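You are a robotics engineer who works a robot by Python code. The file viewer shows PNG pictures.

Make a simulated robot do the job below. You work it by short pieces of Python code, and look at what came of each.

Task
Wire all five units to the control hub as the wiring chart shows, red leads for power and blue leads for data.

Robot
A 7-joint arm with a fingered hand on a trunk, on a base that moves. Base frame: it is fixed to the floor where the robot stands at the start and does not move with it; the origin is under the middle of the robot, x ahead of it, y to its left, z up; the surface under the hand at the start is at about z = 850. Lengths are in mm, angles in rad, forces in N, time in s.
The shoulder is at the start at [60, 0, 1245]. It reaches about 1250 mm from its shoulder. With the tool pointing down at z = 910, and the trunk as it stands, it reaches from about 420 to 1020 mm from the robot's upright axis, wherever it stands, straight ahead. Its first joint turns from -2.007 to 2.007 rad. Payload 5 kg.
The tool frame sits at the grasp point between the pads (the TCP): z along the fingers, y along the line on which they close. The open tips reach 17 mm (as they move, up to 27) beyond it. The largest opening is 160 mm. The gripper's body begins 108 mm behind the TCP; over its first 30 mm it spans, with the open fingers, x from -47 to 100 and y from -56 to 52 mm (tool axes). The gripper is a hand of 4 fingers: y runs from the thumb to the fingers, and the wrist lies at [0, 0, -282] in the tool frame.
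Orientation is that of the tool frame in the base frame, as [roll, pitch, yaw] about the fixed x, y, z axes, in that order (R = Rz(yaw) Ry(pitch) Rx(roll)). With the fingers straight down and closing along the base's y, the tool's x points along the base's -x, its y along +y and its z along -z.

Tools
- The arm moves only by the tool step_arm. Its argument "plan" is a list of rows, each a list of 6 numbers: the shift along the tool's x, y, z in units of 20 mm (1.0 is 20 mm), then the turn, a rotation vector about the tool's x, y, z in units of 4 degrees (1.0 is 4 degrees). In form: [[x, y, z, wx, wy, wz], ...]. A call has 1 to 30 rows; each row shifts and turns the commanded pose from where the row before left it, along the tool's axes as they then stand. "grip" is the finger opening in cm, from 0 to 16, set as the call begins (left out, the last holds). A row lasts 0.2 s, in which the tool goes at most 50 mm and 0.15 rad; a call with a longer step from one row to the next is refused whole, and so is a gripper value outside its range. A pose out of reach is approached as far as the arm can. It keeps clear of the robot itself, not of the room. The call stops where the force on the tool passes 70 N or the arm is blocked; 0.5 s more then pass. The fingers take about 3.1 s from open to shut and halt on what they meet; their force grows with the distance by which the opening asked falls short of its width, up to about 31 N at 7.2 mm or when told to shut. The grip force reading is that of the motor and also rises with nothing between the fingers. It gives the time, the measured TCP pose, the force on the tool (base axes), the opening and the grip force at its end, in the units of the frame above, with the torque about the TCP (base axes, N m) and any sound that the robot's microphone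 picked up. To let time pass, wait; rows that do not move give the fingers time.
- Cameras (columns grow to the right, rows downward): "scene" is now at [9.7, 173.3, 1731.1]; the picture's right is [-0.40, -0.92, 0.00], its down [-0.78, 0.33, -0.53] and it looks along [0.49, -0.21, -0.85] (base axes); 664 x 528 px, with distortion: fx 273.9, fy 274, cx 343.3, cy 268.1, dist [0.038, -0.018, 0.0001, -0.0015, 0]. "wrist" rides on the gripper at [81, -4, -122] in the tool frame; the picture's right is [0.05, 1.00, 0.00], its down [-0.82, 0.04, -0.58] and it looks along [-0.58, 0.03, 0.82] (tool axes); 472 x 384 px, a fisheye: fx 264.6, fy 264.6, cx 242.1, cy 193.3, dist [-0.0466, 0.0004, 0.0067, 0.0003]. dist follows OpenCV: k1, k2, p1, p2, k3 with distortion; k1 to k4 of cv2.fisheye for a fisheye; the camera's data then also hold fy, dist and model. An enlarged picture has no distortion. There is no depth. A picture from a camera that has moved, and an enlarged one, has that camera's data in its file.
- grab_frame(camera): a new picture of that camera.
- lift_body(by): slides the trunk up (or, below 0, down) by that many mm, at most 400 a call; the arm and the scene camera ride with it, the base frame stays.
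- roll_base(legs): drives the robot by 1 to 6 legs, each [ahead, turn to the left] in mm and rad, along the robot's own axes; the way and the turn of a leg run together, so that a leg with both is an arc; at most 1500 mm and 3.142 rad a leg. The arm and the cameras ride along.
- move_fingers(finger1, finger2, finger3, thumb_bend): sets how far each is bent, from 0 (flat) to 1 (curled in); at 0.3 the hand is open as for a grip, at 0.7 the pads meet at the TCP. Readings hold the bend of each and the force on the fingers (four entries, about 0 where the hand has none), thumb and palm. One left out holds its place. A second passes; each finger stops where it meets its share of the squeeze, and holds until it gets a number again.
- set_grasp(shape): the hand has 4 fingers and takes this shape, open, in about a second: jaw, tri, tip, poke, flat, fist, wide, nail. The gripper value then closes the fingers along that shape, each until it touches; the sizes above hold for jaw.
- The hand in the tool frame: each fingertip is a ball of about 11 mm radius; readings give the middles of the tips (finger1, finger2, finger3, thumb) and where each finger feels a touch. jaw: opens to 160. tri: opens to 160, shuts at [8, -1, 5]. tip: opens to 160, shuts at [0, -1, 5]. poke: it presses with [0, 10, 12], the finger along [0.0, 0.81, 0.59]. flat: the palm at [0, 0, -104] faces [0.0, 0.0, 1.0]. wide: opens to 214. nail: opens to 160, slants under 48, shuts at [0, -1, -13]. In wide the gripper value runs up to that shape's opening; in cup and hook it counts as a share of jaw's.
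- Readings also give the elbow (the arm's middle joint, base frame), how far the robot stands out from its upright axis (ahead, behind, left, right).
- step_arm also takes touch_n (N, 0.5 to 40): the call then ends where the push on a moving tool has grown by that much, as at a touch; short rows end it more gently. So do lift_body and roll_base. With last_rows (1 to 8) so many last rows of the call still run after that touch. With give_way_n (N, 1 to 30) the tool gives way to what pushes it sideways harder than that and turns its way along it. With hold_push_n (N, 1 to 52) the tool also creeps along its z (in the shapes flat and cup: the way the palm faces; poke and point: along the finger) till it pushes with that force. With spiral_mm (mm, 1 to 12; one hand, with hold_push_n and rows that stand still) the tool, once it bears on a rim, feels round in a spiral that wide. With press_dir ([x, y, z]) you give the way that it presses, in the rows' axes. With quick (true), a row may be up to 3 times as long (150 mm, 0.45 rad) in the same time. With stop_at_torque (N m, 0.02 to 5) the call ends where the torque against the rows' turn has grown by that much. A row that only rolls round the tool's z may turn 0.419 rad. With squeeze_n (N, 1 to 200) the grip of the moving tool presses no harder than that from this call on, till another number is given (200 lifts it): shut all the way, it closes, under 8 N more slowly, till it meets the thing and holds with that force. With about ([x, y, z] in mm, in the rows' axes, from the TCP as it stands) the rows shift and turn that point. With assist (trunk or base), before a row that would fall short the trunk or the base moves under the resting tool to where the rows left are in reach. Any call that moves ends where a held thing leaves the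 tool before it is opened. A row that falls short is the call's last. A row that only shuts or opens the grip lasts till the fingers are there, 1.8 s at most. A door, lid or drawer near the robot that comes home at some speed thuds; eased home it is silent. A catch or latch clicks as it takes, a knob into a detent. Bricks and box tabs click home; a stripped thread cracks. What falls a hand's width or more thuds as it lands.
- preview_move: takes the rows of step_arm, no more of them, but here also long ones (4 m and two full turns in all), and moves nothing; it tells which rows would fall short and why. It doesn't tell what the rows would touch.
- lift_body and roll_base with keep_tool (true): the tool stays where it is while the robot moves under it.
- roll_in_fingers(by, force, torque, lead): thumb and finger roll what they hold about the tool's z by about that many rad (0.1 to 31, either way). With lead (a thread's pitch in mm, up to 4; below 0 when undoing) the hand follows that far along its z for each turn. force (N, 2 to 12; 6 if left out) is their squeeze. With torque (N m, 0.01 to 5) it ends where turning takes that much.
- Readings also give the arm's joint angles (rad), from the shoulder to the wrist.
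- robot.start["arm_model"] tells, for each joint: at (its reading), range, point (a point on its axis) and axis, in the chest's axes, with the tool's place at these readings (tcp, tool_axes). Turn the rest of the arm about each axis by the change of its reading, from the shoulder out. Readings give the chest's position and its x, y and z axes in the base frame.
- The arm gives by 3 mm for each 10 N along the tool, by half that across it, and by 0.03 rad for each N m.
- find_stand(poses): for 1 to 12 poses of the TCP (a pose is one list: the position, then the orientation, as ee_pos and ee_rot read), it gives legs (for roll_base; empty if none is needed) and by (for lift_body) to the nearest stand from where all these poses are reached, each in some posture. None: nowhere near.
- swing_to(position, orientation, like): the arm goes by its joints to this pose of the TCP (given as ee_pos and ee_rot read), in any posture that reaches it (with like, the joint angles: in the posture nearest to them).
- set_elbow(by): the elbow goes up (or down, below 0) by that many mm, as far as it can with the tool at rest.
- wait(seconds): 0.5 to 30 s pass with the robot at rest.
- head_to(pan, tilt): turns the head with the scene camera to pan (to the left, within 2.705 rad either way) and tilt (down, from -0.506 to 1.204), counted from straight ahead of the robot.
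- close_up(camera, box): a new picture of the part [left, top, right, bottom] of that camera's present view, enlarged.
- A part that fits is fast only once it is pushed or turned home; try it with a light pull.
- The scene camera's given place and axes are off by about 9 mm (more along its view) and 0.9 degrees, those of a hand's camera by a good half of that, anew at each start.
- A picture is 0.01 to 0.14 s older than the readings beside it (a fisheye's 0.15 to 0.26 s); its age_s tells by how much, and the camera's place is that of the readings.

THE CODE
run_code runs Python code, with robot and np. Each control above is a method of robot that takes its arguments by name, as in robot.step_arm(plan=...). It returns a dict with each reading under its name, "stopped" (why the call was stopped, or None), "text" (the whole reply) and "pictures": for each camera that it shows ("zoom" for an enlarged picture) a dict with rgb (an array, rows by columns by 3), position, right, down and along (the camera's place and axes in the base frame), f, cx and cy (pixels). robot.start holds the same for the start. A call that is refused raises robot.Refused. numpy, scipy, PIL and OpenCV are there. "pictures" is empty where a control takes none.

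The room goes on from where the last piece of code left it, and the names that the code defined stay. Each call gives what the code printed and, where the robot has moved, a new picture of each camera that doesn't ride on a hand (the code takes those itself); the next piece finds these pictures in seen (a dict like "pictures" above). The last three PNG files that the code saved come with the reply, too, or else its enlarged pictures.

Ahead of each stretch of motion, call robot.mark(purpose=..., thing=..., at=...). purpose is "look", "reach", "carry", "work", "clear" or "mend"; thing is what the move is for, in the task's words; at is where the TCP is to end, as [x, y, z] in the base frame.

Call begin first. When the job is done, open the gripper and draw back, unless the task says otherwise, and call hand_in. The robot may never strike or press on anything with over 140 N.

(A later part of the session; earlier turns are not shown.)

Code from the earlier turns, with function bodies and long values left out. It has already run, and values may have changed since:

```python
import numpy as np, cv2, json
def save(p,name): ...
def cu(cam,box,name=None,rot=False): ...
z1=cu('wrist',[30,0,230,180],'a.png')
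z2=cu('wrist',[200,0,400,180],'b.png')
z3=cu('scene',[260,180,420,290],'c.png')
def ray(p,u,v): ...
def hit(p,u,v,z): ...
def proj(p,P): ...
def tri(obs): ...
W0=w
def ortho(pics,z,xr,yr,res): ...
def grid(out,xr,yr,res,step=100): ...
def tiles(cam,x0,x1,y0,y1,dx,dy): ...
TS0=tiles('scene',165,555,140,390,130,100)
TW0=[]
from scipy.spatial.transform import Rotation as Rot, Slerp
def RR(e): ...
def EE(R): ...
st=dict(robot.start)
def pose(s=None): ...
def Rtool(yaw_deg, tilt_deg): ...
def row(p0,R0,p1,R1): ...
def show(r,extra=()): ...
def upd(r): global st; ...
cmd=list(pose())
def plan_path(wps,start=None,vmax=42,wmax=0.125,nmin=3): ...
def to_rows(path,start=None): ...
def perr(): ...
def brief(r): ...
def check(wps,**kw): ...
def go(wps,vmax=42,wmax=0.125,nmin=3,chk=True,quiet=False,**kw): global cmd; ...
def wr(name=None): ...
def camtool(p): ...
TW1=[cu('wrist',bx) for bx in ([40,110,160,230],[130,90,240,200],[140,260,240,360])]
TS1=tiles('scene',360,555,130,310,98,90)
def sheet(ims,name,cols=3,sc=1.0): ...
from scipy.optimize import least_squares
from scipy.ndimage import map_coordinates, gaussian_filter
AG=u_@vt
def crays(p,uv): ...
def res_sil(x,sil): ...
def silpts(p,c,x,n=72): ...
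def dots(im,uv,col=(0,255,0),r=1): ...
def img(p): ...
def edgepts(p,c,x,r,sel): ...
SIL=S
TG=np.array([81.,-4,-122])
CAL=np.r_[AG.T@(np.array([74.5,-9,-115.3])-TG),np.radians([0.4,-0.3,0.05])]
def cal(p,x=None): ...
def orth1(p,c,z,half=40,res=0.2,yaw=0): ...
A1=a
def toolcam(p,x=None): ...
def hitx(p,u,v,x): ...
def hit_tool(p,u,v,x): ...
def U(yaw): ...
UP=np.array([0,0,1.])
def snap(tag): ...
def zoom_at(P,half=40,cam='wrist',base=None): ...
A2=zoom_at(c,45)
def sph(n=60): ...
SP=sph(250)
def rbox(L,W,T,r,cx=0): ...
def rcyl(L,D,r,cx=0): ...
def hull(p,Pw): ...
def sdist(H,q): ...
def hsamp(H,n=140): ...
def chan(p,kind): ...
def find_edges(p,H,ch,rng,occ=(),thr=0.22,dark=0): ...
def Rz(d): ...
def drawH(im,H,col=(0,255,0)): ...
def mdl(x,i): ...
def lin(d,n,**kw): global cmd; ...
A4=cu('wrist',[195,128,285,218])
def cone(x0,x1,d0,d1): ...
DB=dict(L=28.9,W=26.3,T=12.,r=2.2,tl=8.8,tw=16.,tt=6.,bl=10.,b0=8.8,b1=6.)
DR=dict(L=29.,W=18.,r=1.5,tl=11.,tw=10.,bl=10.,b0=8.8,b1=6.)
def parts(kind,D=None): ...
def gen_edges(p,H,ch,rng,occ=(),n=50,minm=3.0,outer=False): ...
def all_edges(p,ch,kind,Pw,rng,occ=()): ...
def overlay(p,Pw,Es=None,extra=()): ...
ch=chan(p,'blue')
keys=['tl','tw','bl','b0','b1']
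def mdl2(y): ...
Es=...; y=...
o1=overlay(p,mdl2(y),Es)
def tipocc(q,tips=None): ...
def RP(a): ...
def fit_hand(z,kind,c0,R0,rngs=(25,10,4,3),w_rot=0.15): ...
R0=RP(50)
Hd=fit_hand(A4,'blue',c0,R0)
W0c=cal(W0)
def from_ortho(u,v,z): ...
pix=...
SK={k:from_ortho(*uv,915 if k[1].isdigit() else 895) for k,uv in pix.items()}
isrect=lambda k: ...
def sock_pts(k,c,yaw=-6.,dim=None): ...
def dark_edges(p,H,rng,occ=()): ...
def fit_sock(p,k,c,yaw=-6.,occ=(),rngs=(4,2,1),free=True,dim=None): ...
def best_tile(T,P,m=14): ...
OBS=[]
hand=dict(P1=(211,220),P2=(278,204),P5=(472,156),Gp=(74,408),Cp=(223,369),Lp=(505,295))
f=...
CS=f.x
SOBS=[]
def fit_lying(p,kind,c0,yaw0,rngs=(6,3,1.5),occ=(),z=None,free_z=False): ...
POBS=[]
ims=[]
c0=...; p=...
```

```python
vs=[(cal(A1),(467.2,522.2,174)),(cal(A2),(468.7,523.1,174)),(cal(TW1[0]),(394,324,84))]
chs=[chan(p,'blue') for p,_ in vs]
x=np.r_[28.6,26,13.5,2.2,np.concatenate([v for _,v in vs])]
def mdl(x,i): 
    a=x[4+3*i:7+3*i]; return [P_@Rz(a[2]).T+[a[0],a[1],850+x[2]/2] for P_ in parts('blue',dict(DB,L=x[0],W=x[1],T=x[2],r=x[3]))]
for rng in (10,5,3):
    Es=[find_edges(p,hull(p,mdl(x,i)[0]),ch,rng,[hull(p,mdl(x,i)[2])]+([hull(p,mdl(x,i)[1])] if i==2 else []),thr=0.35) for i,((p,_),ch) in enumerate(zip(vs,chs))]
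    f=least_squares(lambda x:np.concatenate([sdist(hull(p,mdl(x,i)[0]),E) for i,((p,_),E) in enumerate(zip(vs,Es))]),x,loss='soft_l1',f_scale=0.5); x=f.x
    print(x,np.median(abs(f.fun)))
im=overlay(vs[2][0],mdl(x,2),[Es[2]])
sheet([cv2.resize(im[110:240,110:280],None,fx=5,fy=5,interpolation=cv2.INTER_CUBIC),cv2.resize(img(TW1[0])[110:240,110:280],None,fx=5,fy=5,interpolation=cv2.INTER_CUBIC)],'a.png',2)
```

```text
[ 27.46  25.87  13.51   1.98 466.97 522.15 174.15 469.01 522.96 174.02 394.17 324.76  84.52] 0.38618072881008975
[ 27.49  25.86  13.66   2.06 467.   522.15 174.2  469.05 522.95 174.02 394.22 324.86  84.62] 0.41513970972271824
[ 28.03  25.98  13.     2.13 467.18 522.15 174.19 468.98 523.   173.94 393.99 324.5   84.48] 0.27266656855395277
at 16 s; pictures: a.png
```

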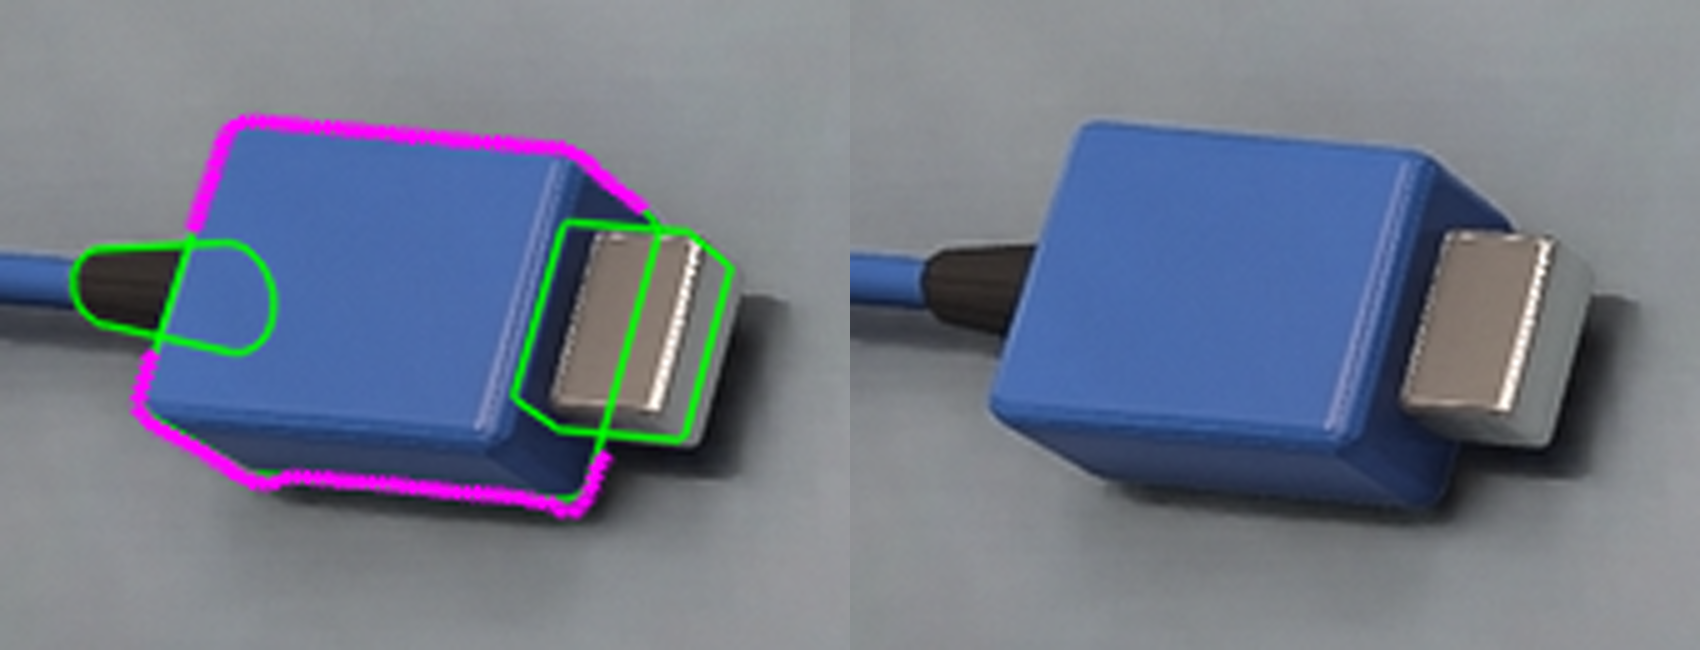

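```python
DB.update(L=28.,W=26.,T=13.5,r=2.1,tl=9.,tw=16.,tt=6.,bl=10.2)
UN='GCULH'
def sockets(g):
    # g: hub x,y,z,yaw,pitch,rowdist ; unit x,y,z,pitch,gap
    u=U(g[3]); v=U(g[3]-90); S={}
    for i in range(5):
        S['P%d'%(i+1)]=np.array(g[:3])+v*g[4]*i; S['D%d'%(i+1)]=S['P%d'%(i+1)]+u*g[5]
        S[UN[i]+'p']=np.array(g[6:9])+v*g[9]*i; S[UN[i]+'d']=S[UN[i]+'p']+v*g[10]
    return S
GEO=np.array([714.7,12,915,-6.3,66,62,583.4,187.6,895,133,49.5])
def BA(wobs,sobs,pobs,silw=1.0,verbose=True,extra=None):
    global CAL,CS,GEO,SK,VOFF,PPOS
    vs=sorted({o[0] for o in wobs+pobs if o[0][0]=='W'}); pn=sorted({o[1] for o in pobs})
    init={n:next(hit(cal(o[2],CS if o[0][0]=='S' else CAL),*o[3],856.8)[:2] for o in pobs if o[1]==n) for n in pn}
    x0=np.r_[CAL,CS,GEO,np.zeros(6*len(vs)),np.concatenate([init[n] for n in pn]),10.8,12.6]
    def un(x):
        vo={v:x[23+6*i:29+6*i] for i,v in enumerate(vs)}; o=23+6*len(vs)
        return x[:6],x[6:12],x[12:23],vo,{n:np.r_[x[o+2*i:o+2*i+2],856.8] for i,n in enumerate(pn)}
    def rs(x,split=False):
        cw,cs,g,vo,pp=un(x); S=sockets(g); out=[]; lab=[]
        for v,k,p,uv in wobs+sobs+pobs:
            q=cal(p,cs if v[0]=='S' else cw+vo[v]); P=S[k] if k in S else pp[k]
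            e=(proj(q,P)[0]-uv)*((P-q['position'])@q['along'])/q['f']*abs(((P-q['position'])@q['along'])/np.linalg.norm(P-q['position']))
            out.append(e/((0.2 if k in S else 0.6)*(1.5 if v[0]=='S' else 1))); lab.append((v,k,e))
        if split: return lab
        xt=np.r_[TG+AG@cw[:3],cw[3:]]
        for p,c,k,uv in SIL: out.append(res_sil(np.r_[xt,x[-2+k]],[(p,c,uv)])/0.6/np.sqrt(len(uv)/3)*silw)
        out+=[cw[:3]/6,cw[3:]/0.01,cs[:3]/10,cs[3:]/0.016,[(x[-2]-11)/0.4,(x[-1]-12.8)/0.5]]
        for v in vs: out+=[vo[v][:3]/0.8,vo[v][3:]/0.002]
        if extra: out.append(extra(S,g))
        return np.concatenate(out)
    f=least_squares(rs,x0,loss='soft_l1',f_scale=1.5,x_scale=np.r_[[1,1,1,.003,.003,.003]*2,np.ones(11),[1,1,1,.003,.003,.003]*len(vs),np.ones(2*len(pn)+2)])
    CAL,CS,GEO,VOFF,PPOS=un(f.x); SK=sockets(GEO); sd=np.sqrt(np.diag(np.linalg.pinv(f.jac.T@f.jac)))
    print('cam tool',TG+AG@CAL[:3],np.degrees(CAL[3:]),'sd',sd[:3],np.degrees(sd[3:6]),'scene',CS[:3],np.degrees(CS[3:])); print('GEO',GEO,'sd',sd[12:23],f.x[-2:])
    if verbose:
        for v in vs: print(v,VOFF[v][:3],np.degrees(VOFF[v][3:]))
        print([(v,k,np.round(e,1).tolist()) for v,k,e in rs(f.x,True) if abs(e).max()>0.4])
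BA(OBS,SOBS,POBS); print(PPOS)
Hd=fit_hand(A4,'blue',Hd['c'],Hd['R']); sheet([Hd['im']],'a.png',1,1.5)
```

```text
cam tool [  74.54   -9.58 -112.91] [0.11 0.26 0.13] sd [0.53 0.55 0.53] [0.19 0.12 0.14] scene [-3.43 -3.19 -8.07] [-0.27 -0.37  0.66]
GEO [717.37  16.22 911.69  -6.22  65.96  61.99 585.29 195.46 887.19 134.92  50.02] sd [1.15 0.93 0.99 0.13 0.15 0.21 0.92 0.84 0.7  0.27 0.17] [10.33 13.12]
W0 [-0.25 -0.03  0.5 ] [-0.02  0.05  0.08]
W1 [0.13 0.23 0.04] [-0.02  0.01  0.  ]
W2 [ 0.06 -0.54 -0.03] [ 0.03  0.   -0.  ]
[('S0', 'B2l', [-0.1, 0.4])]
{'B1f': array([948.93, 473.8 , 856.8 ]), 'B1n': array([467.57, 524.13, 856.8 ]), 'B2l': array([566.3 , 460.94, 856.8 ]), 'B2r': array([465.02, -13.04, 856.8 ]), 'B3l': array([464.58, 328.16, 856.8 ]), 'B3r': array([ 412.44, -152.77,  856.8 ]), 'B4l': array([395.32, 330.17, 856.8 ]), 'B4r': array([ 345.71, -151.06,  856.8 ]), 'B5f': array([ 837.55, -716.84,  856.8 ])}
in hand: c [-4.69 -3.98 16.36] tip [10.17 -3.   33.89] pitch a 49.7 side 2.4 roll -0.8 rms 0.54 [82, 26, 23]
at 16 s; pictures: a.png
```

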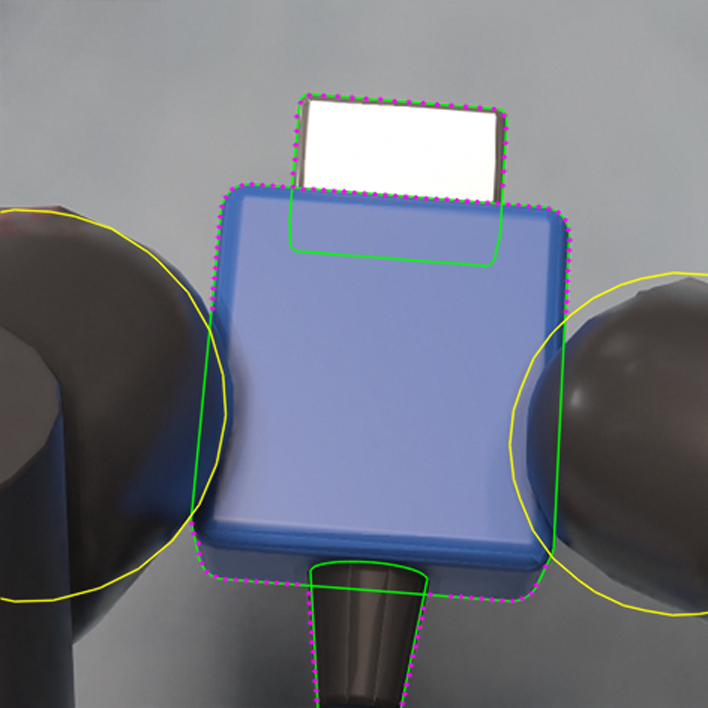

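```python
def Rplug(face_yaw):
    x=-UP; z=U(face_yaw); return np.stack([x,np.cross(z,x),z],1)
def ins_pose(H,tip_w,face_yaw):
    R=Rplug(face_yaw)@H['R'].T; return np.array(tip_w)-R@H['tip'],R
def view_ins(H,k,half=45,name='a.png',refit=True):
    w=snap('ins '+k); P,R=pose()
    tipw=P+R@H['tip']
    zA=zoom_at(P+R@(H['c']-2*H['R'][:,0]),52,base=cal(w)); 
    H2=fit_hand(zA,H['kind'],H['c'],H['R']) if refit else H
    zS=zoom_at(SK[k],40,base=cal(w))
    return w,zA,zS,H2
FY=GEO[3]+180
Ph,Rh=ins_pose(Hd,SK['Gd']+30*UP,FY); print(Ph,np.degrees(EE(Rh)))
mid=(np.array([520,360,985.]),Rtool(174,5))
r=go([mid,(Ph+25*UP,Rh),(Ph,Rh)],vmax=35,wmax=0.11)
w,zA,zS,H2=view_ins(Hd,'Gd'); print(camtool(w)[0])
im=drawH(img(zS),hull(cal(zS),sock_pts('Gd',SK['Gd'],GEO[3])))
sheet([w,H2['im'],im],'a.png',3)
```

```text
[566.36 151.8  949.46] [-176.8    40.24  175.07]
t 20.6 stop None pos [565.0, 151.2, 948.7] F [-0.3, -0.1, 0.6] T [0.01, -0.04, -0.01] q [-1.312, 0.906, -0.876, 2.51, -0.157, -0.504, -0.483]
   bend [0.0, 0.69, 1.0, 0.65] ff [0.1, 5.6, 0.0, 0.0, 6.2, 0.1] tips [0.5, 15.5, 4.6] [-0.2, -28.7, 5.6] err [-1.36 -0.6  -0.76] [0.15 0.06 0.03]
   >> touch: [-, [-3.4, 8.0, 6.4], -, [-1.6, -17.5, 8.0]]
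   >> joints allow a turn about the tool's z of: [5.934, -2.967]
in hand: c [-4.4  -4.14 17.32] tip [11.52 -3.18 33.89] pitch a 46.1 side 2.4 roll -1.3 rms 0.57 [74, 27, 29]
[  80.71   -4.58 -121.83]
at 21 s; pictures: scene, a.png
```

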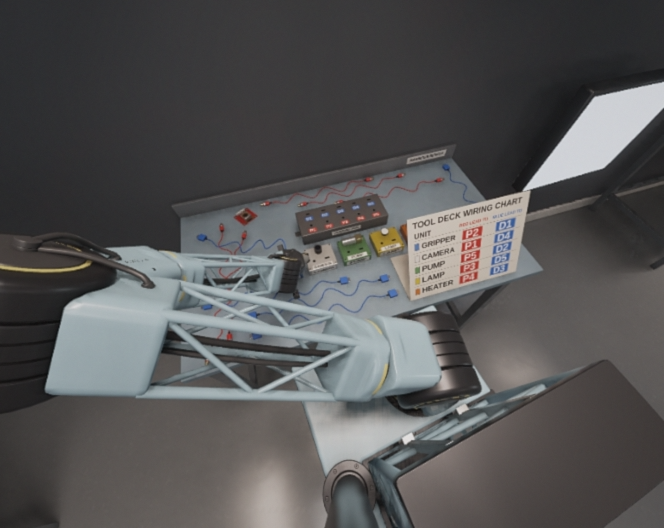

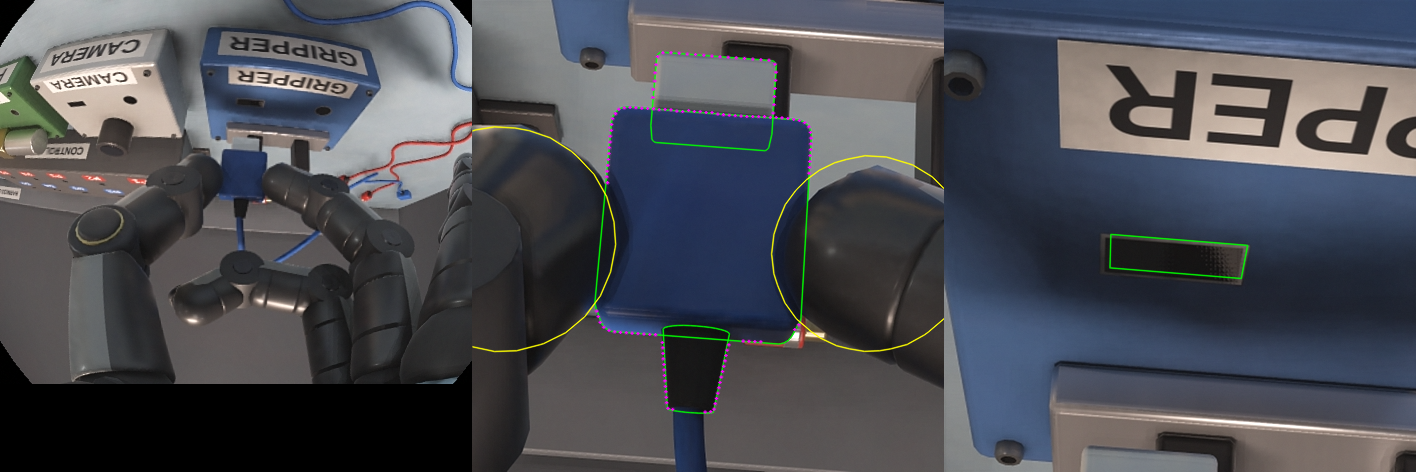

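```python
NV=[3]
def add_view(keys,w,show_=True,half=30):
    v='W%d'%NV[0]; NV[0]+=1; ims=[]; base=cal(w)
    for k in keys:
        u_,v_=proj(base,SK[k])[0]
        if not(25<u_<447 and 12<v_<370): continue
        z=zoom_at(SK[k],half,base=base); r=fit_sock(cal(z),k,SK[k],GEO[3],rngs=(2,1,0.5),free=False)
        if r is None: print(k,'none'); continue
        ok=r['rms']<0.9 and r['n']>=35
        print(k,r['c']-SK[k],round(r['rms'],2),r['n'],ok)
        if ok: OBS.append((v,k,z,r['uv']))
        ims.append(cv2.getRectSubPix(drawH(img(z),r['H']),(236,160),tuple(map(float,r['uv']))))
    return v,ims
v,ims=add_view(['Gd','Gp','Cp','Cd','P1','D1'],w); sheet(ims,'b.png',3,1.5)
```

```text
Gd [ 0.85 -0.65  0.  ] 0.26 60 True
Gp [ 0.51 -0.64  0.  ] 0.21 60 True
Cp [ 0.91 -0.9   0.  ] 0.26 60 True
Cd [ 1.03 -1.4   0.  ] 0.4 60 True
P1 none
D1 none
at 21 s; pictures: b.png
```

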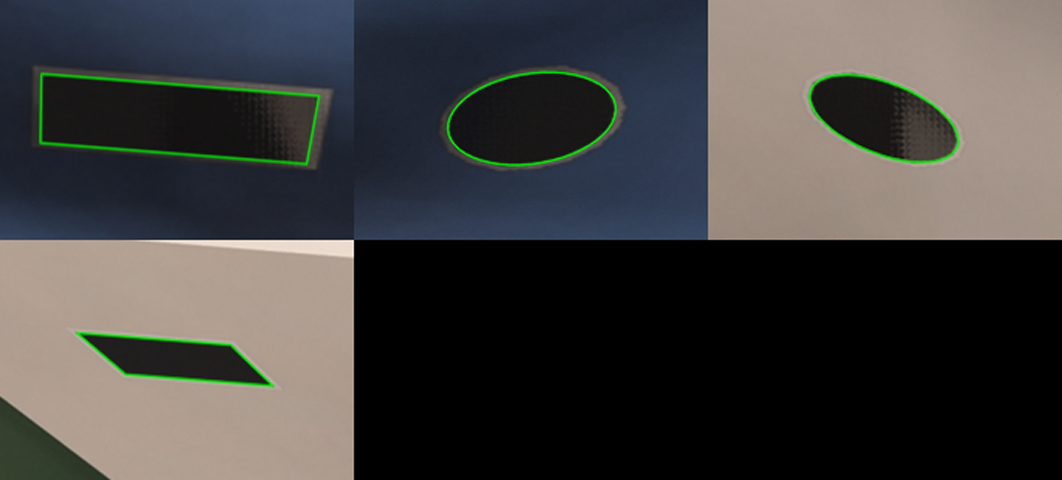

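```python
BA(OBS,SOBS,POBS)
def tool_from_cam(p,vo=np.zeros(6)):
    q=cal(p,CAL+vo); B=np.stack([q['right'],q['down'],q['along']],1); t=toolcam(p); Bt=np.stack([t['right'],t['down'],t['along']],1)
    R=B@Bt.T; return q['position']-R@t['position'],R
Pt,Rt=tool_from_cam(w,VOFF[v]); print('true-cmd',Pt-cmd[0],np.degrees(Rot.from_matrix(Rt@cmd[1].T).as_rotvec()),'true-read',Pt-pose()[0])
Hd=fit_hand(zA,'blue',H2['c'],H2['R'])
def rel_target(Pt,Rt,Pn,Rn):
    dR=Rn@Rt.T; return cmd[0]+(Pn-Pt),dR@cmd[1]
Pn,Rn=ins_pose(Hd,SK['Gd']+2.5*UP,GEO[3]+180)
r=go([rel_target(Pt,Rt,Pn,Rn)],vmax=12)
w=snap('Gd 2mm'); zA=zoom_at(SK['Gd']+12*UP,56,base=cal(w)); H2=fit_hand(zA,'blue',Hd['c'],Hd['R'])
zS=zoom_at(SK['Gd']+2*UP,28,base=cal(w))
sheet([H2['im'],zS,drawH(img(zS),hull(cal(zS),sock_pts('Gd',SK['Gd'],GEO[3])))],'a.png',3)
```

```text
cam tool [  74.62   -9.57 -112.95] [0.11 0.26 0.16] sd [0.52 0.54 0.51] [0.19 0.12 0.11] scene [-3.35 -3.33 -8.02] [-0.27 -0.37  0.67]
GEO [717.37  16.01 911.83  -6.23  65.95  61.98 585.37 195.24 887.32 134.9   50.02] sd [0.94 0.81 0.88 0.12 0.15 0.21 0.73 0.71 0.59 0.27 0.15] [10.3  13.14]
W0 [-0.42  0.02  0.52] [-0.03  0.04  0.05]
W1 [0.08 0.34 0.04] [-0.03  0.01 -0.01]
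W2 [ 0.01 -0.44 -0.02] [ 0.02  0.   -0.  ]
W3 [ 0.25 -0.13 -0.22] [0.01 0.02 0.04]
[('S0', 'B2l', [-0.1, 0.5])]
true-cmd [-1.19 -1.03 -0.29] [ 0.01 -0.12  0.04] true-read [ 0.17 -0.43  0.47]
in hand: c [-4.31 -4.13 17.26] tip [11.57 -3.15 33.87] pitch a 46.3 side 2.4 roll -1.2 rms 0.55 [75, 27, 29]
t 21.8 stop None pos [564.8, 152.3, 922.0] F [0.3, 0.2, -0.2] T [-0.01, 0.02, 0.01] q [-1.342, 1.033, -0.85, 2.508, -0.045, -0.597, -0.457]
   bend [0.0, 0.69, 1.0, 0.65] ff [0.1, 5.5, 0.1, 0.0, 6.1, 0.0] tips [0.5, 15.5, 4.6] [-0.2, -28.7, 5.6] err [-1.99 -0.69 -0.42] [ 0.11 -0.05  0.14]
   >> touch: [-, [-2.6, 7.1, 6.5], -, [-1.6, -17.9, 8.1]]
   >> joints allow a turn about the tool's z of: [5.934, -2.443]
in hand: c [-4.21 -4.11 17.34] tip [10.45 -3.1  35.03] pitch a 50.4 side 2.5 roll -1.5 rms 0.78 [70, 26, 9]
at 22 s; pictures: scene, a.png
```

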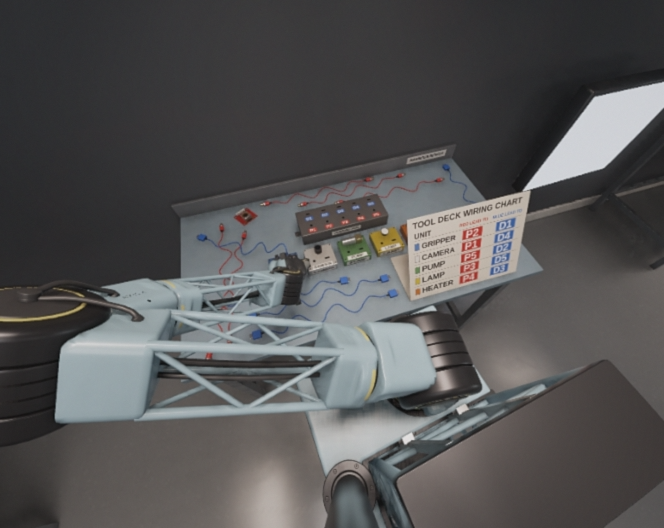

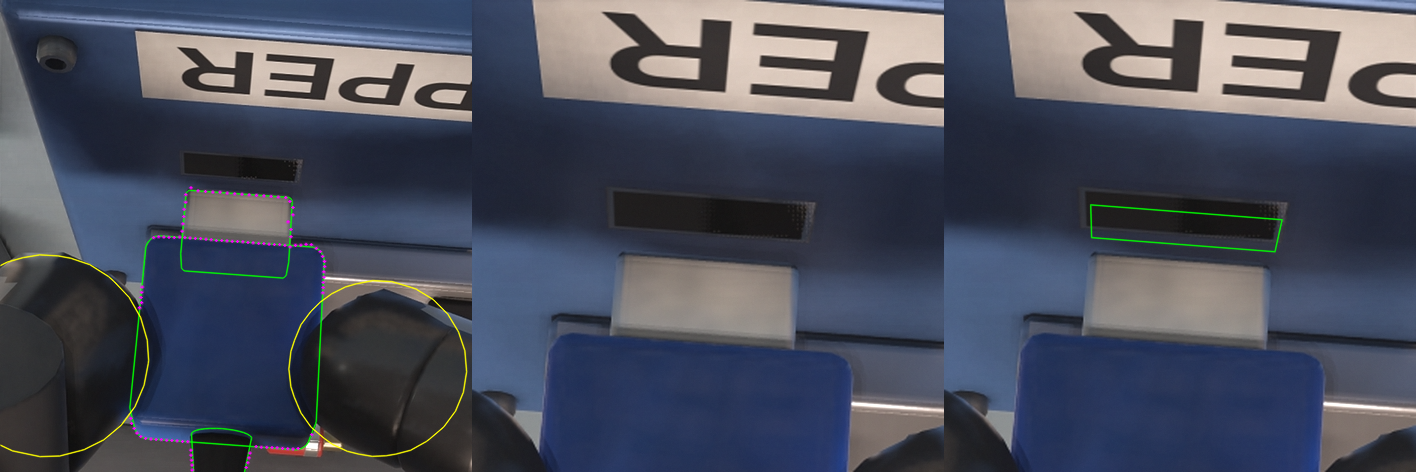

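```python
w=wr(); Pt,Rt=tool_from_cam(w); print('cam-derived - cmd',Pt-cmd[0],'read-cmd',pose()[0]-cmd[0],w['age_s'])
v,ims=add_view(['Gd','Gp','Cp','Cd'],w); BA(OBS,SOBS,POBS)
Pt,Rt=tool_from_cam(w,VOFF[v]); print('true-cmd',Pt-cmd[0],np.degrees(Rot.from_matrix(Rt@cmd[1].T).as_rotvec()))
zA=zoom_at(SK['Gd']+22*UP,62,base=cal(w)); H2=fit_hand(zA,'blue',Hd['c'],Hd['R'])
print('tip-socket',Pt+Rt@H2['tip']-SK['Gd'], 'axis',Rt@H2['R'][:,0])
zS=zoom_at(SK['Gd']+2*UP,28,base=cal(w))
sheet([H2['im'],zA,zS],'a.png',3)
```

```text
cam-derived - cmd [-3.17 -1.17  1.66] read-cmd [-1.99 -0.69 -0.42] 0.199
Gd [ 0.47 -0.48  0.  ] 0.3 53 True
Gp [-3.43 -0.85  0.  ] 0.26 60 True
Cp [-2.03  0.8   0.  ] 0.26 60 True
Cd [-1.55  1.01  0.  ] 0.2 60 True
cam tool [  74.53   -9.48 -112.95] [0.14 0.24 0.19] sd [0.52 0.53 0.5 ] [0.18 0.12 0.1 ] scene [-3.27 -3.47 -8.08] [-0.29 -0.37  0.68]
GEO [717.24  15.92 911.6   -6.24  65.95  61.98 585.22 195.2  887.14 134.92  50.05] sd [0.87 0.76 0.84 0.12 0.15 0.2  0.67 0.64 0.53 0.27 0.15] [10.27 13.17]
W0 [-0.59 -0.08  0.57] [-0.02  0.06  0.03]
W1 [0.07 0.31 0.04] [-0.03  0.01 -0.01]
W2 [-0.02 -0.49 -0.02] [ 0.03 -0.   -0.  ]
W3 [ 0.17 -0.3  -0.34] [0.02 0.02 0.03]
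W4 [0.23 0.53 0.15] [-0.03 -0.02  0.04]
[('W4', 'Gd', [0.1, -1.0]), ('W4', 'Gp', [-0.1, 0.5]), ('S0', 'B2l', [-0.0, 0.4])]
true-cmd [-2.89 -0.97  2.21] [ 0.07 -0.27  0.19]
in hand: c [-4.22 -4.11 17.34] tip [10.44 -3.08 35.03] pitch a 50.4 side 2.6 roll -1.5 rms 0.72 [70, 26, 31]
tip-socket [0.18 0.07 5.15] axis [ 0.07 -0.01 -1.  ]
at 22 s; pictures: a.png
```

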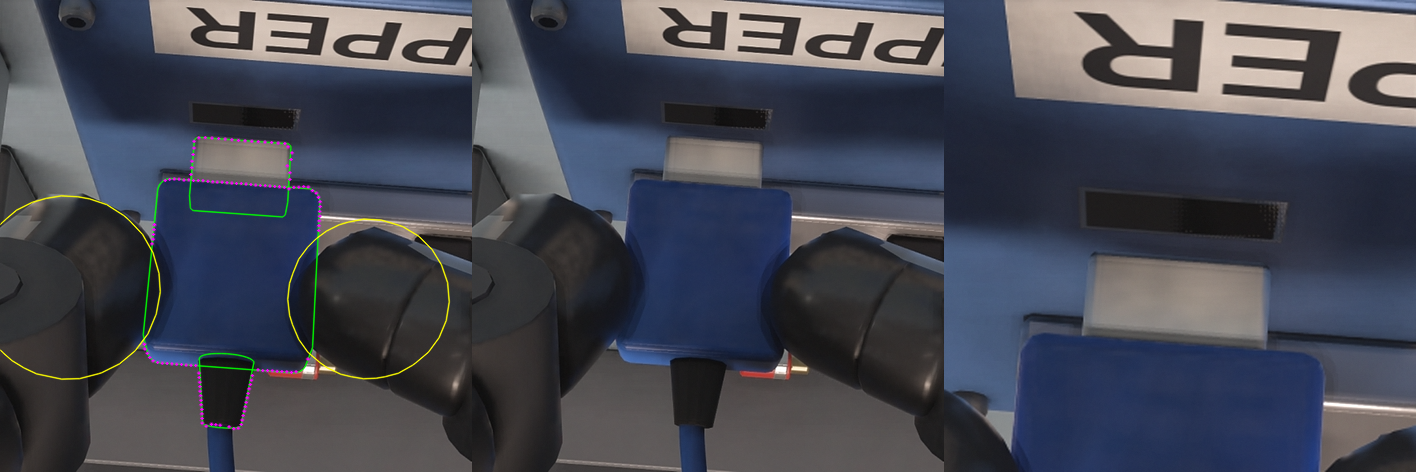

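```python
OBS=[o for o in OBS if not(o[0]=='W4' and o[1]=='Gd')]
robot.mark(purpose='work',thing='push blue plug into the gripper unit data socket',at=[565,152,910])
def about(Pc,Rc,pt_tool,rv_deg,d=(0,0,0)):
    dR=Rot.from_rotvec(np.radians(rv_deg)).as_matrix(); pw=Pc+Rc@pt_tool; Rn=dR@Rc
    return pw+np.array(d)-Rn@pt_tool,Rn
ax=Rt@H2['R'][:,0]; rv=np.degrees(np.cross(ax,-UP))*0.6; print(rv)
def seq(poses,**kw):
    global cmd
    r=upd(robot.step_arm(plan=to_rows(poses),**kw))
    if r['stopped'] or 'hold_push_n' in kw: cmd=[pose()[0],poses[-1][1]]
    else: cmd=list(poses[-1])
    brief(r); return r
P1_,R1_=about(cmd[0],cmd[1],H2['tip'],rv,(0,0,-1.5))
poses=[(P1_,R1_)]+[(P1_-UP*1.5*i,R1_) for i in range(1,10)]
r=seq(poses,touch_n=3)
w=snap('Gd touch'); zA=zoom_at(SK['Gd']+16*UP,62,base=cal(w)); H3=fit_hand(zA,'blue',H2['c'],H2['R'])
zS=zoom_at(SK['Gd']+2*UP,28,base=cal(w))
sheet([H3['im'],zA,zS],'a.png',3)
```

```text
[ 0.2   2.54 -0.  ]
t 23.4 stop stopped in row 6: the held thing left the tool; the commanded pose is now the measured one pos [566.1, 153.1, 914.6] F [0.3, 0.4, 0.6] T [0.01, -0.01, 0.02] q [-1.304, 1.004, -0.829, 2.489, -0.094, -0.557, -0.457]
   bend [0.0, 0.73, 1.0, 0.68] ff [0.0, 0.0, 0.1, 0.1, 0.1, 0.0] tips [0.2, 4.8, -0.2] [0.2, -19.5, 3.5] err [0. 0. 0.] [ 0.29  0.03 -0.04]
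   >> joints allow a turn about the tool's z of: [5.934, -2.618]
   >> stopped in row 6: the held thing left the tool; the commanded pose is now the measured one
in hand: c [-3.66 -1.26 18.54] tip [11.62 -1.09 35.73] pitch a 48.4 side 0.4 roll 4.3 rms 0.96 [28, 1, 11]
at 23 s; pictures: scene, a.png
```

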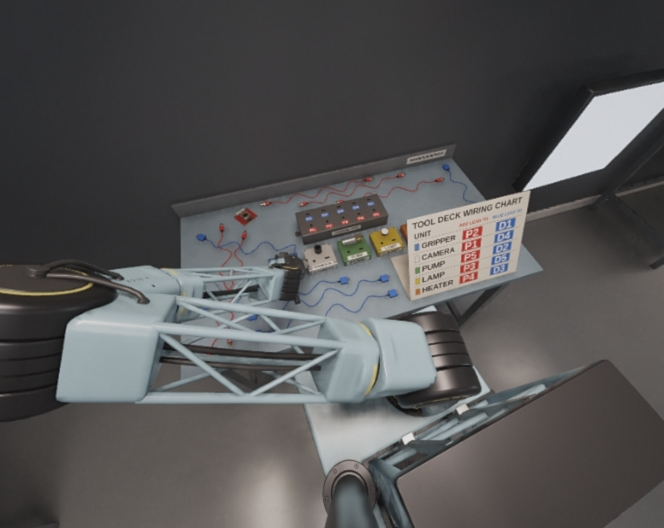

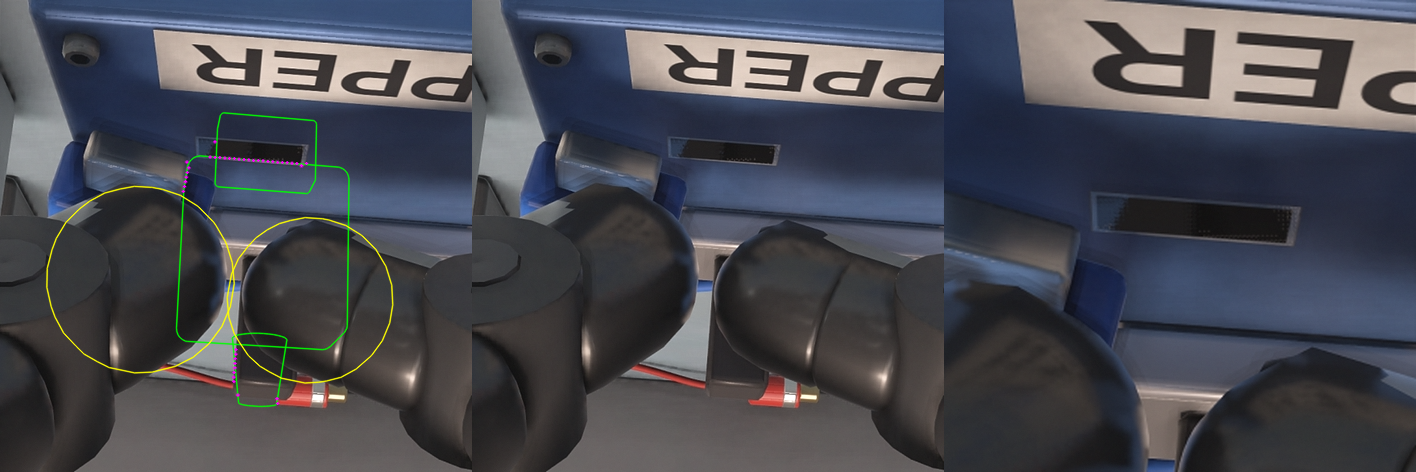

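```python
robot.mark(purpose='mend',thing='blue lead plug that slipped onto the gripper unit',at=[590,125,985])
r=go([(cmd[0]+[-15,0,40],cmd[1]),(np.array([590,125,985.]),Rtool(174,38))],vmax=30)
r=upd(robot.set_grasp(shape='tip')); brief(r)
w=snap('mend look'); a=zoom_at([595,122,893],60,base=cal(w)); b=cu('scene',[180,200,340,330])
sheet([w,a,b],'a.png',3)
```

```text
t 27.6 stop None pos [591.5, 123.1, 986.4] F [0.3, 0.3, -0.6] T [-0.03, 0.0, -0.03] q [0.131, 0.873, 0.391, 1.665, -0.091, 1.286, -1.182]
   bend [0.0, 0.73, 1.0, 0.36] ff [0.0, 0.1, 0.0, 0.0, 0.0, 0.0] tips [0.2, 4.8, -0.2] [-0.2, -21.6, 4.7] err [ 1.5 -1.9  1.4] [ 0.33 -0.11 -0.2 ]
   >> joints allow a turn about the tool's z of: [5.236, -2.618]
t 28.5 stop None pos [591.3, 123.4, 985.9] F [0.3, 0.4, 0.6] T [0.04, 0.0, -0.01] q [0.127, 0.873, 0.389, 1.665, -0.091, 1.286, -1.18]
   bend [0.01, 0.4, 0.07, 0.44] ff [0.1, 0.0, 0.1, 0.0, 0.0, 0.1] tips [0.3, 69.9, 5.9] [0.4, -71.1, 5.2] err [ 1.3 -1.6  0.9] [ 0.17  0.03 -0.23]
at 29 s; pictures: scene, a.png
```

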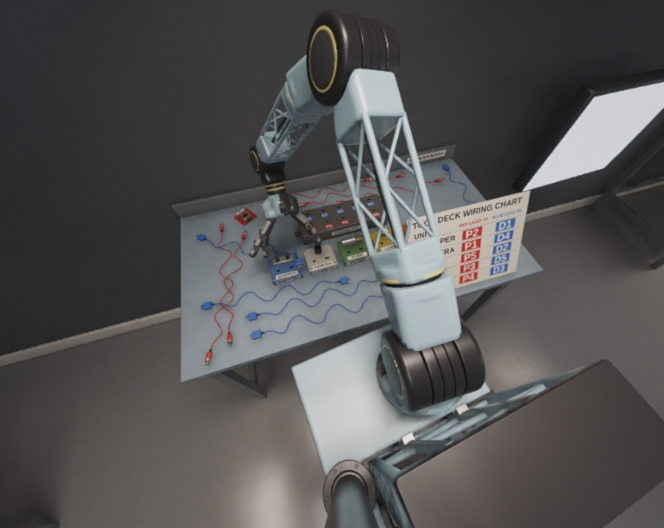

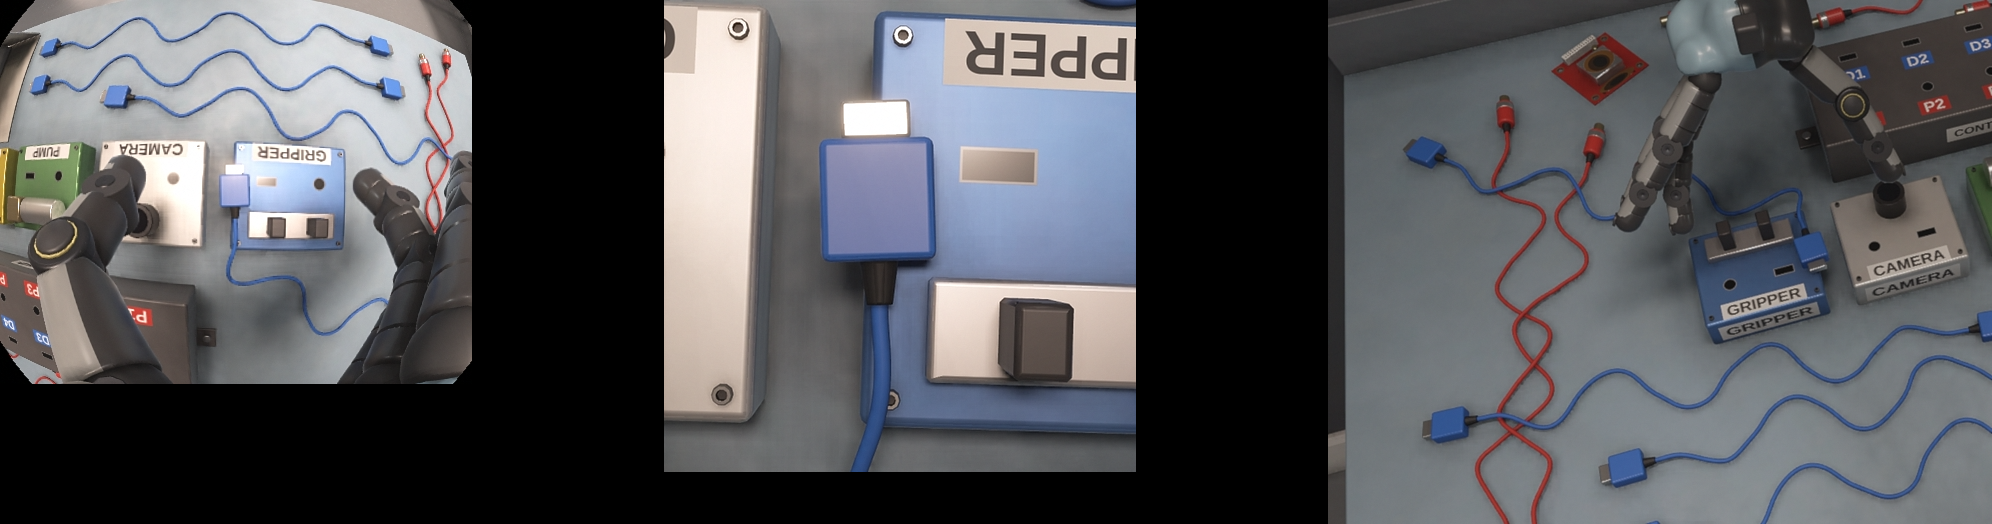

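```python
v,ims=add_view(['Gd','Gp','Cp','D1','P1'],w)
L1=fit_lying(cal(a),'blue',hit(cal(a),213,200,900),174,z=887.2+6.75); print(L1['c'],L1['yaw'],L1['rms'])
q=cal(a); print('post top',[hit(q,*uv,915) for uv in [(348,308),(404,308),(404,372),(348,372)]],'plate',[hit(q,*uv,893) for uv in [(268,281),(265,381)]],'edge',hit(q,205,100,887),hit(q,95,200,887))
r=go([(L1['c']+[0,0,50],Rtool(174,38))],vmax=8,grip=3.6)
print(r['opening'],r['fingertips'])
w=snap('tip36'); a2=cu('wrist',[150,100,350,300]); b=zoom_at(pose()[0]+[20,0,40],45,'scene')
sheet([w,a2,b],'a.png',3)
```

```text
Gd [0.48 1.14 0.  ] 0.23 60 True
Gp [0.37 0.95 0.  ] 0.23 60 True
Cp [0.46 1.46 0.  ] 0.26 60 True
P1 none
[586.93 117.37 893.95] 177.3082084901319 0.19776508321076514
post top [array([612.44, 143.28, 915.  ]), array([613.32, 154.99, 915.  ]), array([626.53, 153.91, 915.  ]), array([625.62, 142.25, 915.  ])] plate [array([606.23, 128.53, 893.  ]), array([628.92, 126.16, 893.  ])] edge [562.55 117.16 887.  ] [584.45  89.69 887.  ]
t 30.9 stop None pos [587.6, 116.9, 944.1] F [-0.2, 0.3, 0.5] T [0.01, 0.03, -0.01] q [0.127, 0.93, 0.374, 1.665, -0.11, 1.232, -1.189]
   bend [0.01, 0.58, 0.02, 0.49] ff [0.1, 0.0, 0.1, 0.1, 0.0, 0.0] tips [-0.1, 35.0, 7.5] [0.3, -52.6, 4.6] err [ 0.67 -0.47  0.15] [ 0.17  0.03 -0.23]
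   >> joints allow a turn about the tool's z of: [5.236, -2.618]
64.5 [[30.4, 125.9, -15.2], [-0.1, 35.0, 7.5], [-29.8, 123.6, -15.1], [0.3, -52.6, 4.6]]
at 31 s; pictures: scene, a.png
```

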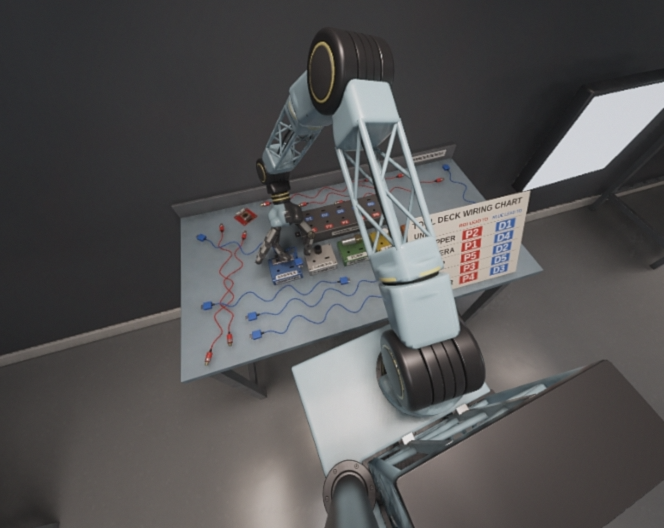

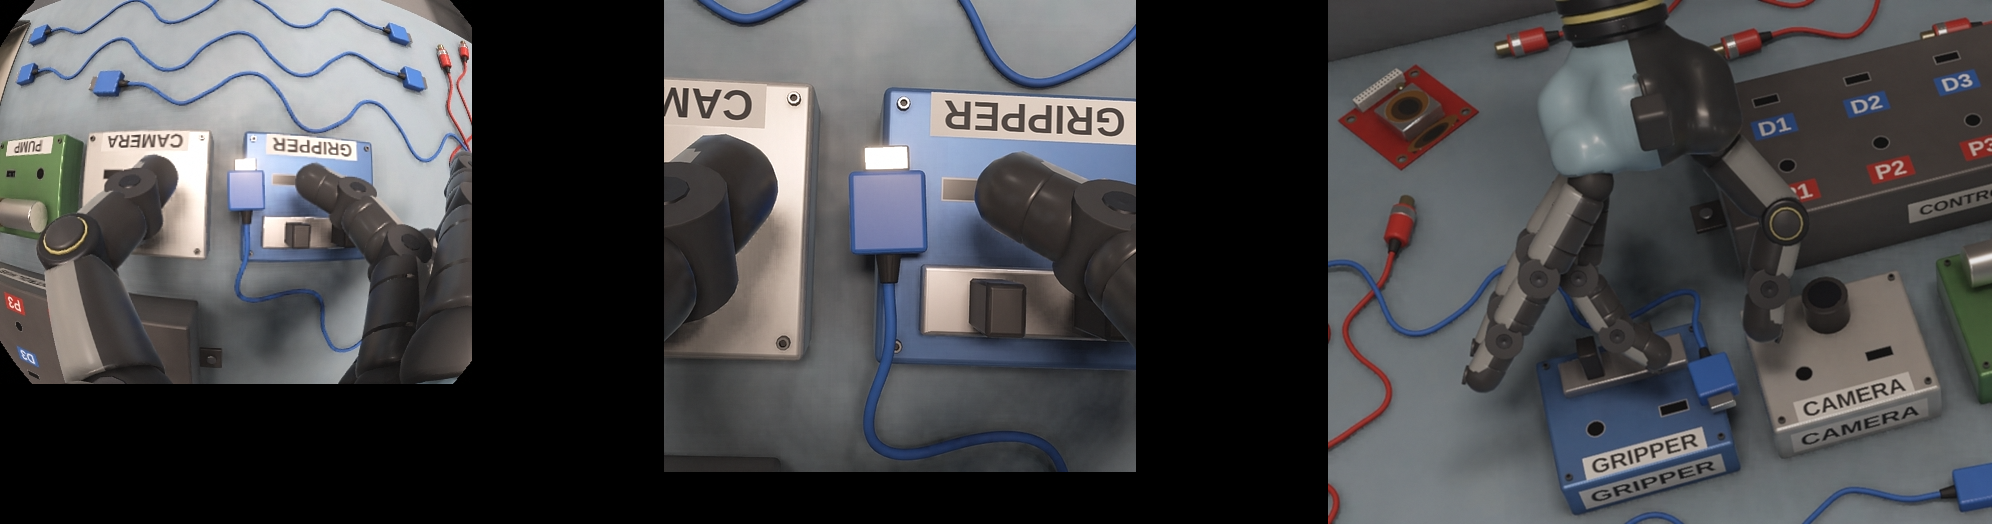

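```python
r=go([(L1['c']+[-2,0,66],Rtool(177,28))],vmax=15)
print(r['opening'],r['fingertips'])
r=upd(robot.move_fingers(finger3=1)); brief(r); print(r['fingertips'])
r=upd(robot.lift_body(by=150,keep_tool=True)); brief(r); print(r['fingertips'],r['chest position'])
w=snap('x'); a2=cu('wrist',[150,100,350,300]); b=zoom_at(pose()[0]+[20,0,20],45,'scene')
sheet([w,a2,b],'a.png',3)
```

```text
t 32.6 stop None pos [584.8, 116.7, 962.2] F [-0.3, 0.3, 0.2] T [-0.01, -0.02, 0.01] q [0.119, 0.813, 0.379, 1.794, -0.162, 1.065, -1.185]
   bend [0.01, 0.61, 0.02, 0.61] ff [0.1, 0.0, 0.0, 0.0, 0.0, 0.1] tips [-0.4, 27.7, 5.2] [-0.4, -31.2, 3.8] err [-0.13 -0.67  2.25] [ 0.04  0.24 -0.26]
   >> joints allow a turn about the tool's z of: [5.236, -2.618]
35.0 [[30.4, 125.9, -15.2], [-0.4, 27.7, 5.2], [-29.9, 125.1, -13.9], [-0.4, -31.2, 3.8]]
t 33.9 stop None pos [585.2, 116.6, 961.8] F [0.04, 0.08, -0.09] T [0.01, 0.01, 0.01] q [0.119, 0.815, 0.379, 1.792, -0.162, 1.065, -1.185]
   bend [0.01, 0.61, 0.38, 0.61] ff [0.1, 0.1, 0.0, 0.1, 0.0, 0.0] tips [-0.4, 27.7, 5.2] [-0.4, -31.2, 3.8] err [ 0.27 -0.77  1.85] [ 0.25  0.41 -0.37]
[[30.4, 125.9, -15.2], [-0.4, 27.7, 5.2], [-30.2, 71.6, 14.0], [-0.4, -31.2, 3.8]]
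t 36.8 stop None pos [584.8, 115.3, 960.7] F [0.5, -0.1, -0.1] T [-0.04, -0.01, -0.01] q [0.072, 1.058, 0.311, 1.719, -0.216, 0.894, -1.182]
   bend [0.01, 0.61, 0.87, 0.61] ff [0.0, 0.0, 0.0, 0.0, 0.1, 0.0] tips [-0.4, 27.7, 5.2] [-0.7, -31.4, 5.6] err [-0.13 -2.07  0.75] [ 0.25  0.41 -0.37]
[[30.4, 125.9, -15.2], [-0.4, 27.7, 5.2], [-29.7, -23.7, -22.2], [-0.7, -31.4, 5.6]] [0.3, -0.6, 1395.3]
at 37 s; pictures: scene, a.png
```

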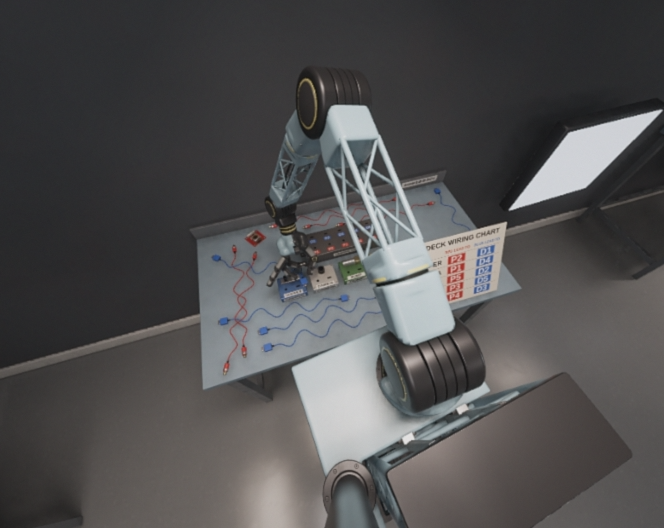

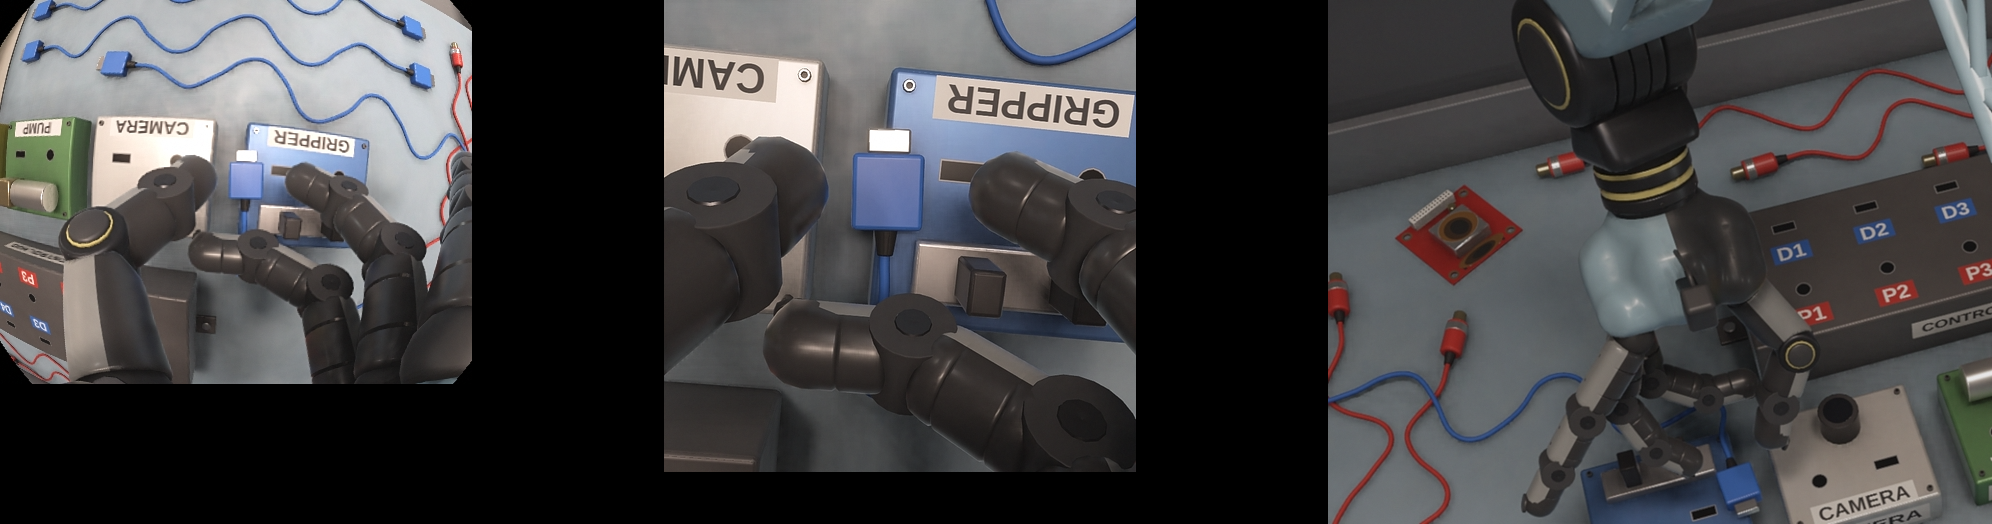

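```python
cmd=[pose()[0],cmd[1]]
def grasp_pose(gp,yaw,a,roll=0,G=None):
    """roll>0 lowers the finger side"""
    t=np.array(st['fingertips']); G=np.array([0,(t[1][1]-10.3+t[3][1]+12.2)/2,(t[1][2]+t[3][2])/2]) if G is None else G
    R=Rtool(yaw,a); ax=U(yaw); R=Rot.from_rotvec(ax*np.radians(roll)).as_matrix()@R
    return np.array(gp)-R@G,R
Pg,Rg=grasp_pose([588.5,117.5,887.2+14.5],177.3,28,3)
print((Rg@np.array(st['fingertips']).T).T+Pg)
r=go([(Pg+9*UP,Rg)],vmax=7); print(r['fingertips'])
w=snap('x'); a2=cu('wrist',[170,110,330,270]); b=zoom_at(pose()[0]+[10,0,10],25,'scene')
sheet([w,a2,b],'a.png',3)
```

```text
[[577.39 246.49 927.48]
 [590.29 146.01 900.19]
 [626.59  93.46 913.31]
 [587.59  87.02 902.79]]
t 38.9 stop None pos [590.7, 120.0, 915.8] F [0.4, -0.1, -0.3] T [0.0, -0.02, 0.03] q [0.021, 1.138, 0.274, 1.655, -0.241, 0.88, -1.147]
   bend [0.01, 0.61, 1.0, 0.61] ff [0.0, 0.0, 0.0, 0.1, 0.0, 0.0] tips [-0.4, 27.7, 5.2] [-0.7, -31.4, 5.6] err [-0.39  1.47  0.39] [ 0.65  0.07 -0.26]
   >> joints allow a turn about the tool's z of: [5.061, -2.443]
[[30.4, 125.9, -15.2], [-0.4, 27.7, 5.2], [-29.8, -24.9, -52.9], [-0.7, -31.4, 5.6]]
at 39 s; pictures: scene, a.png
```

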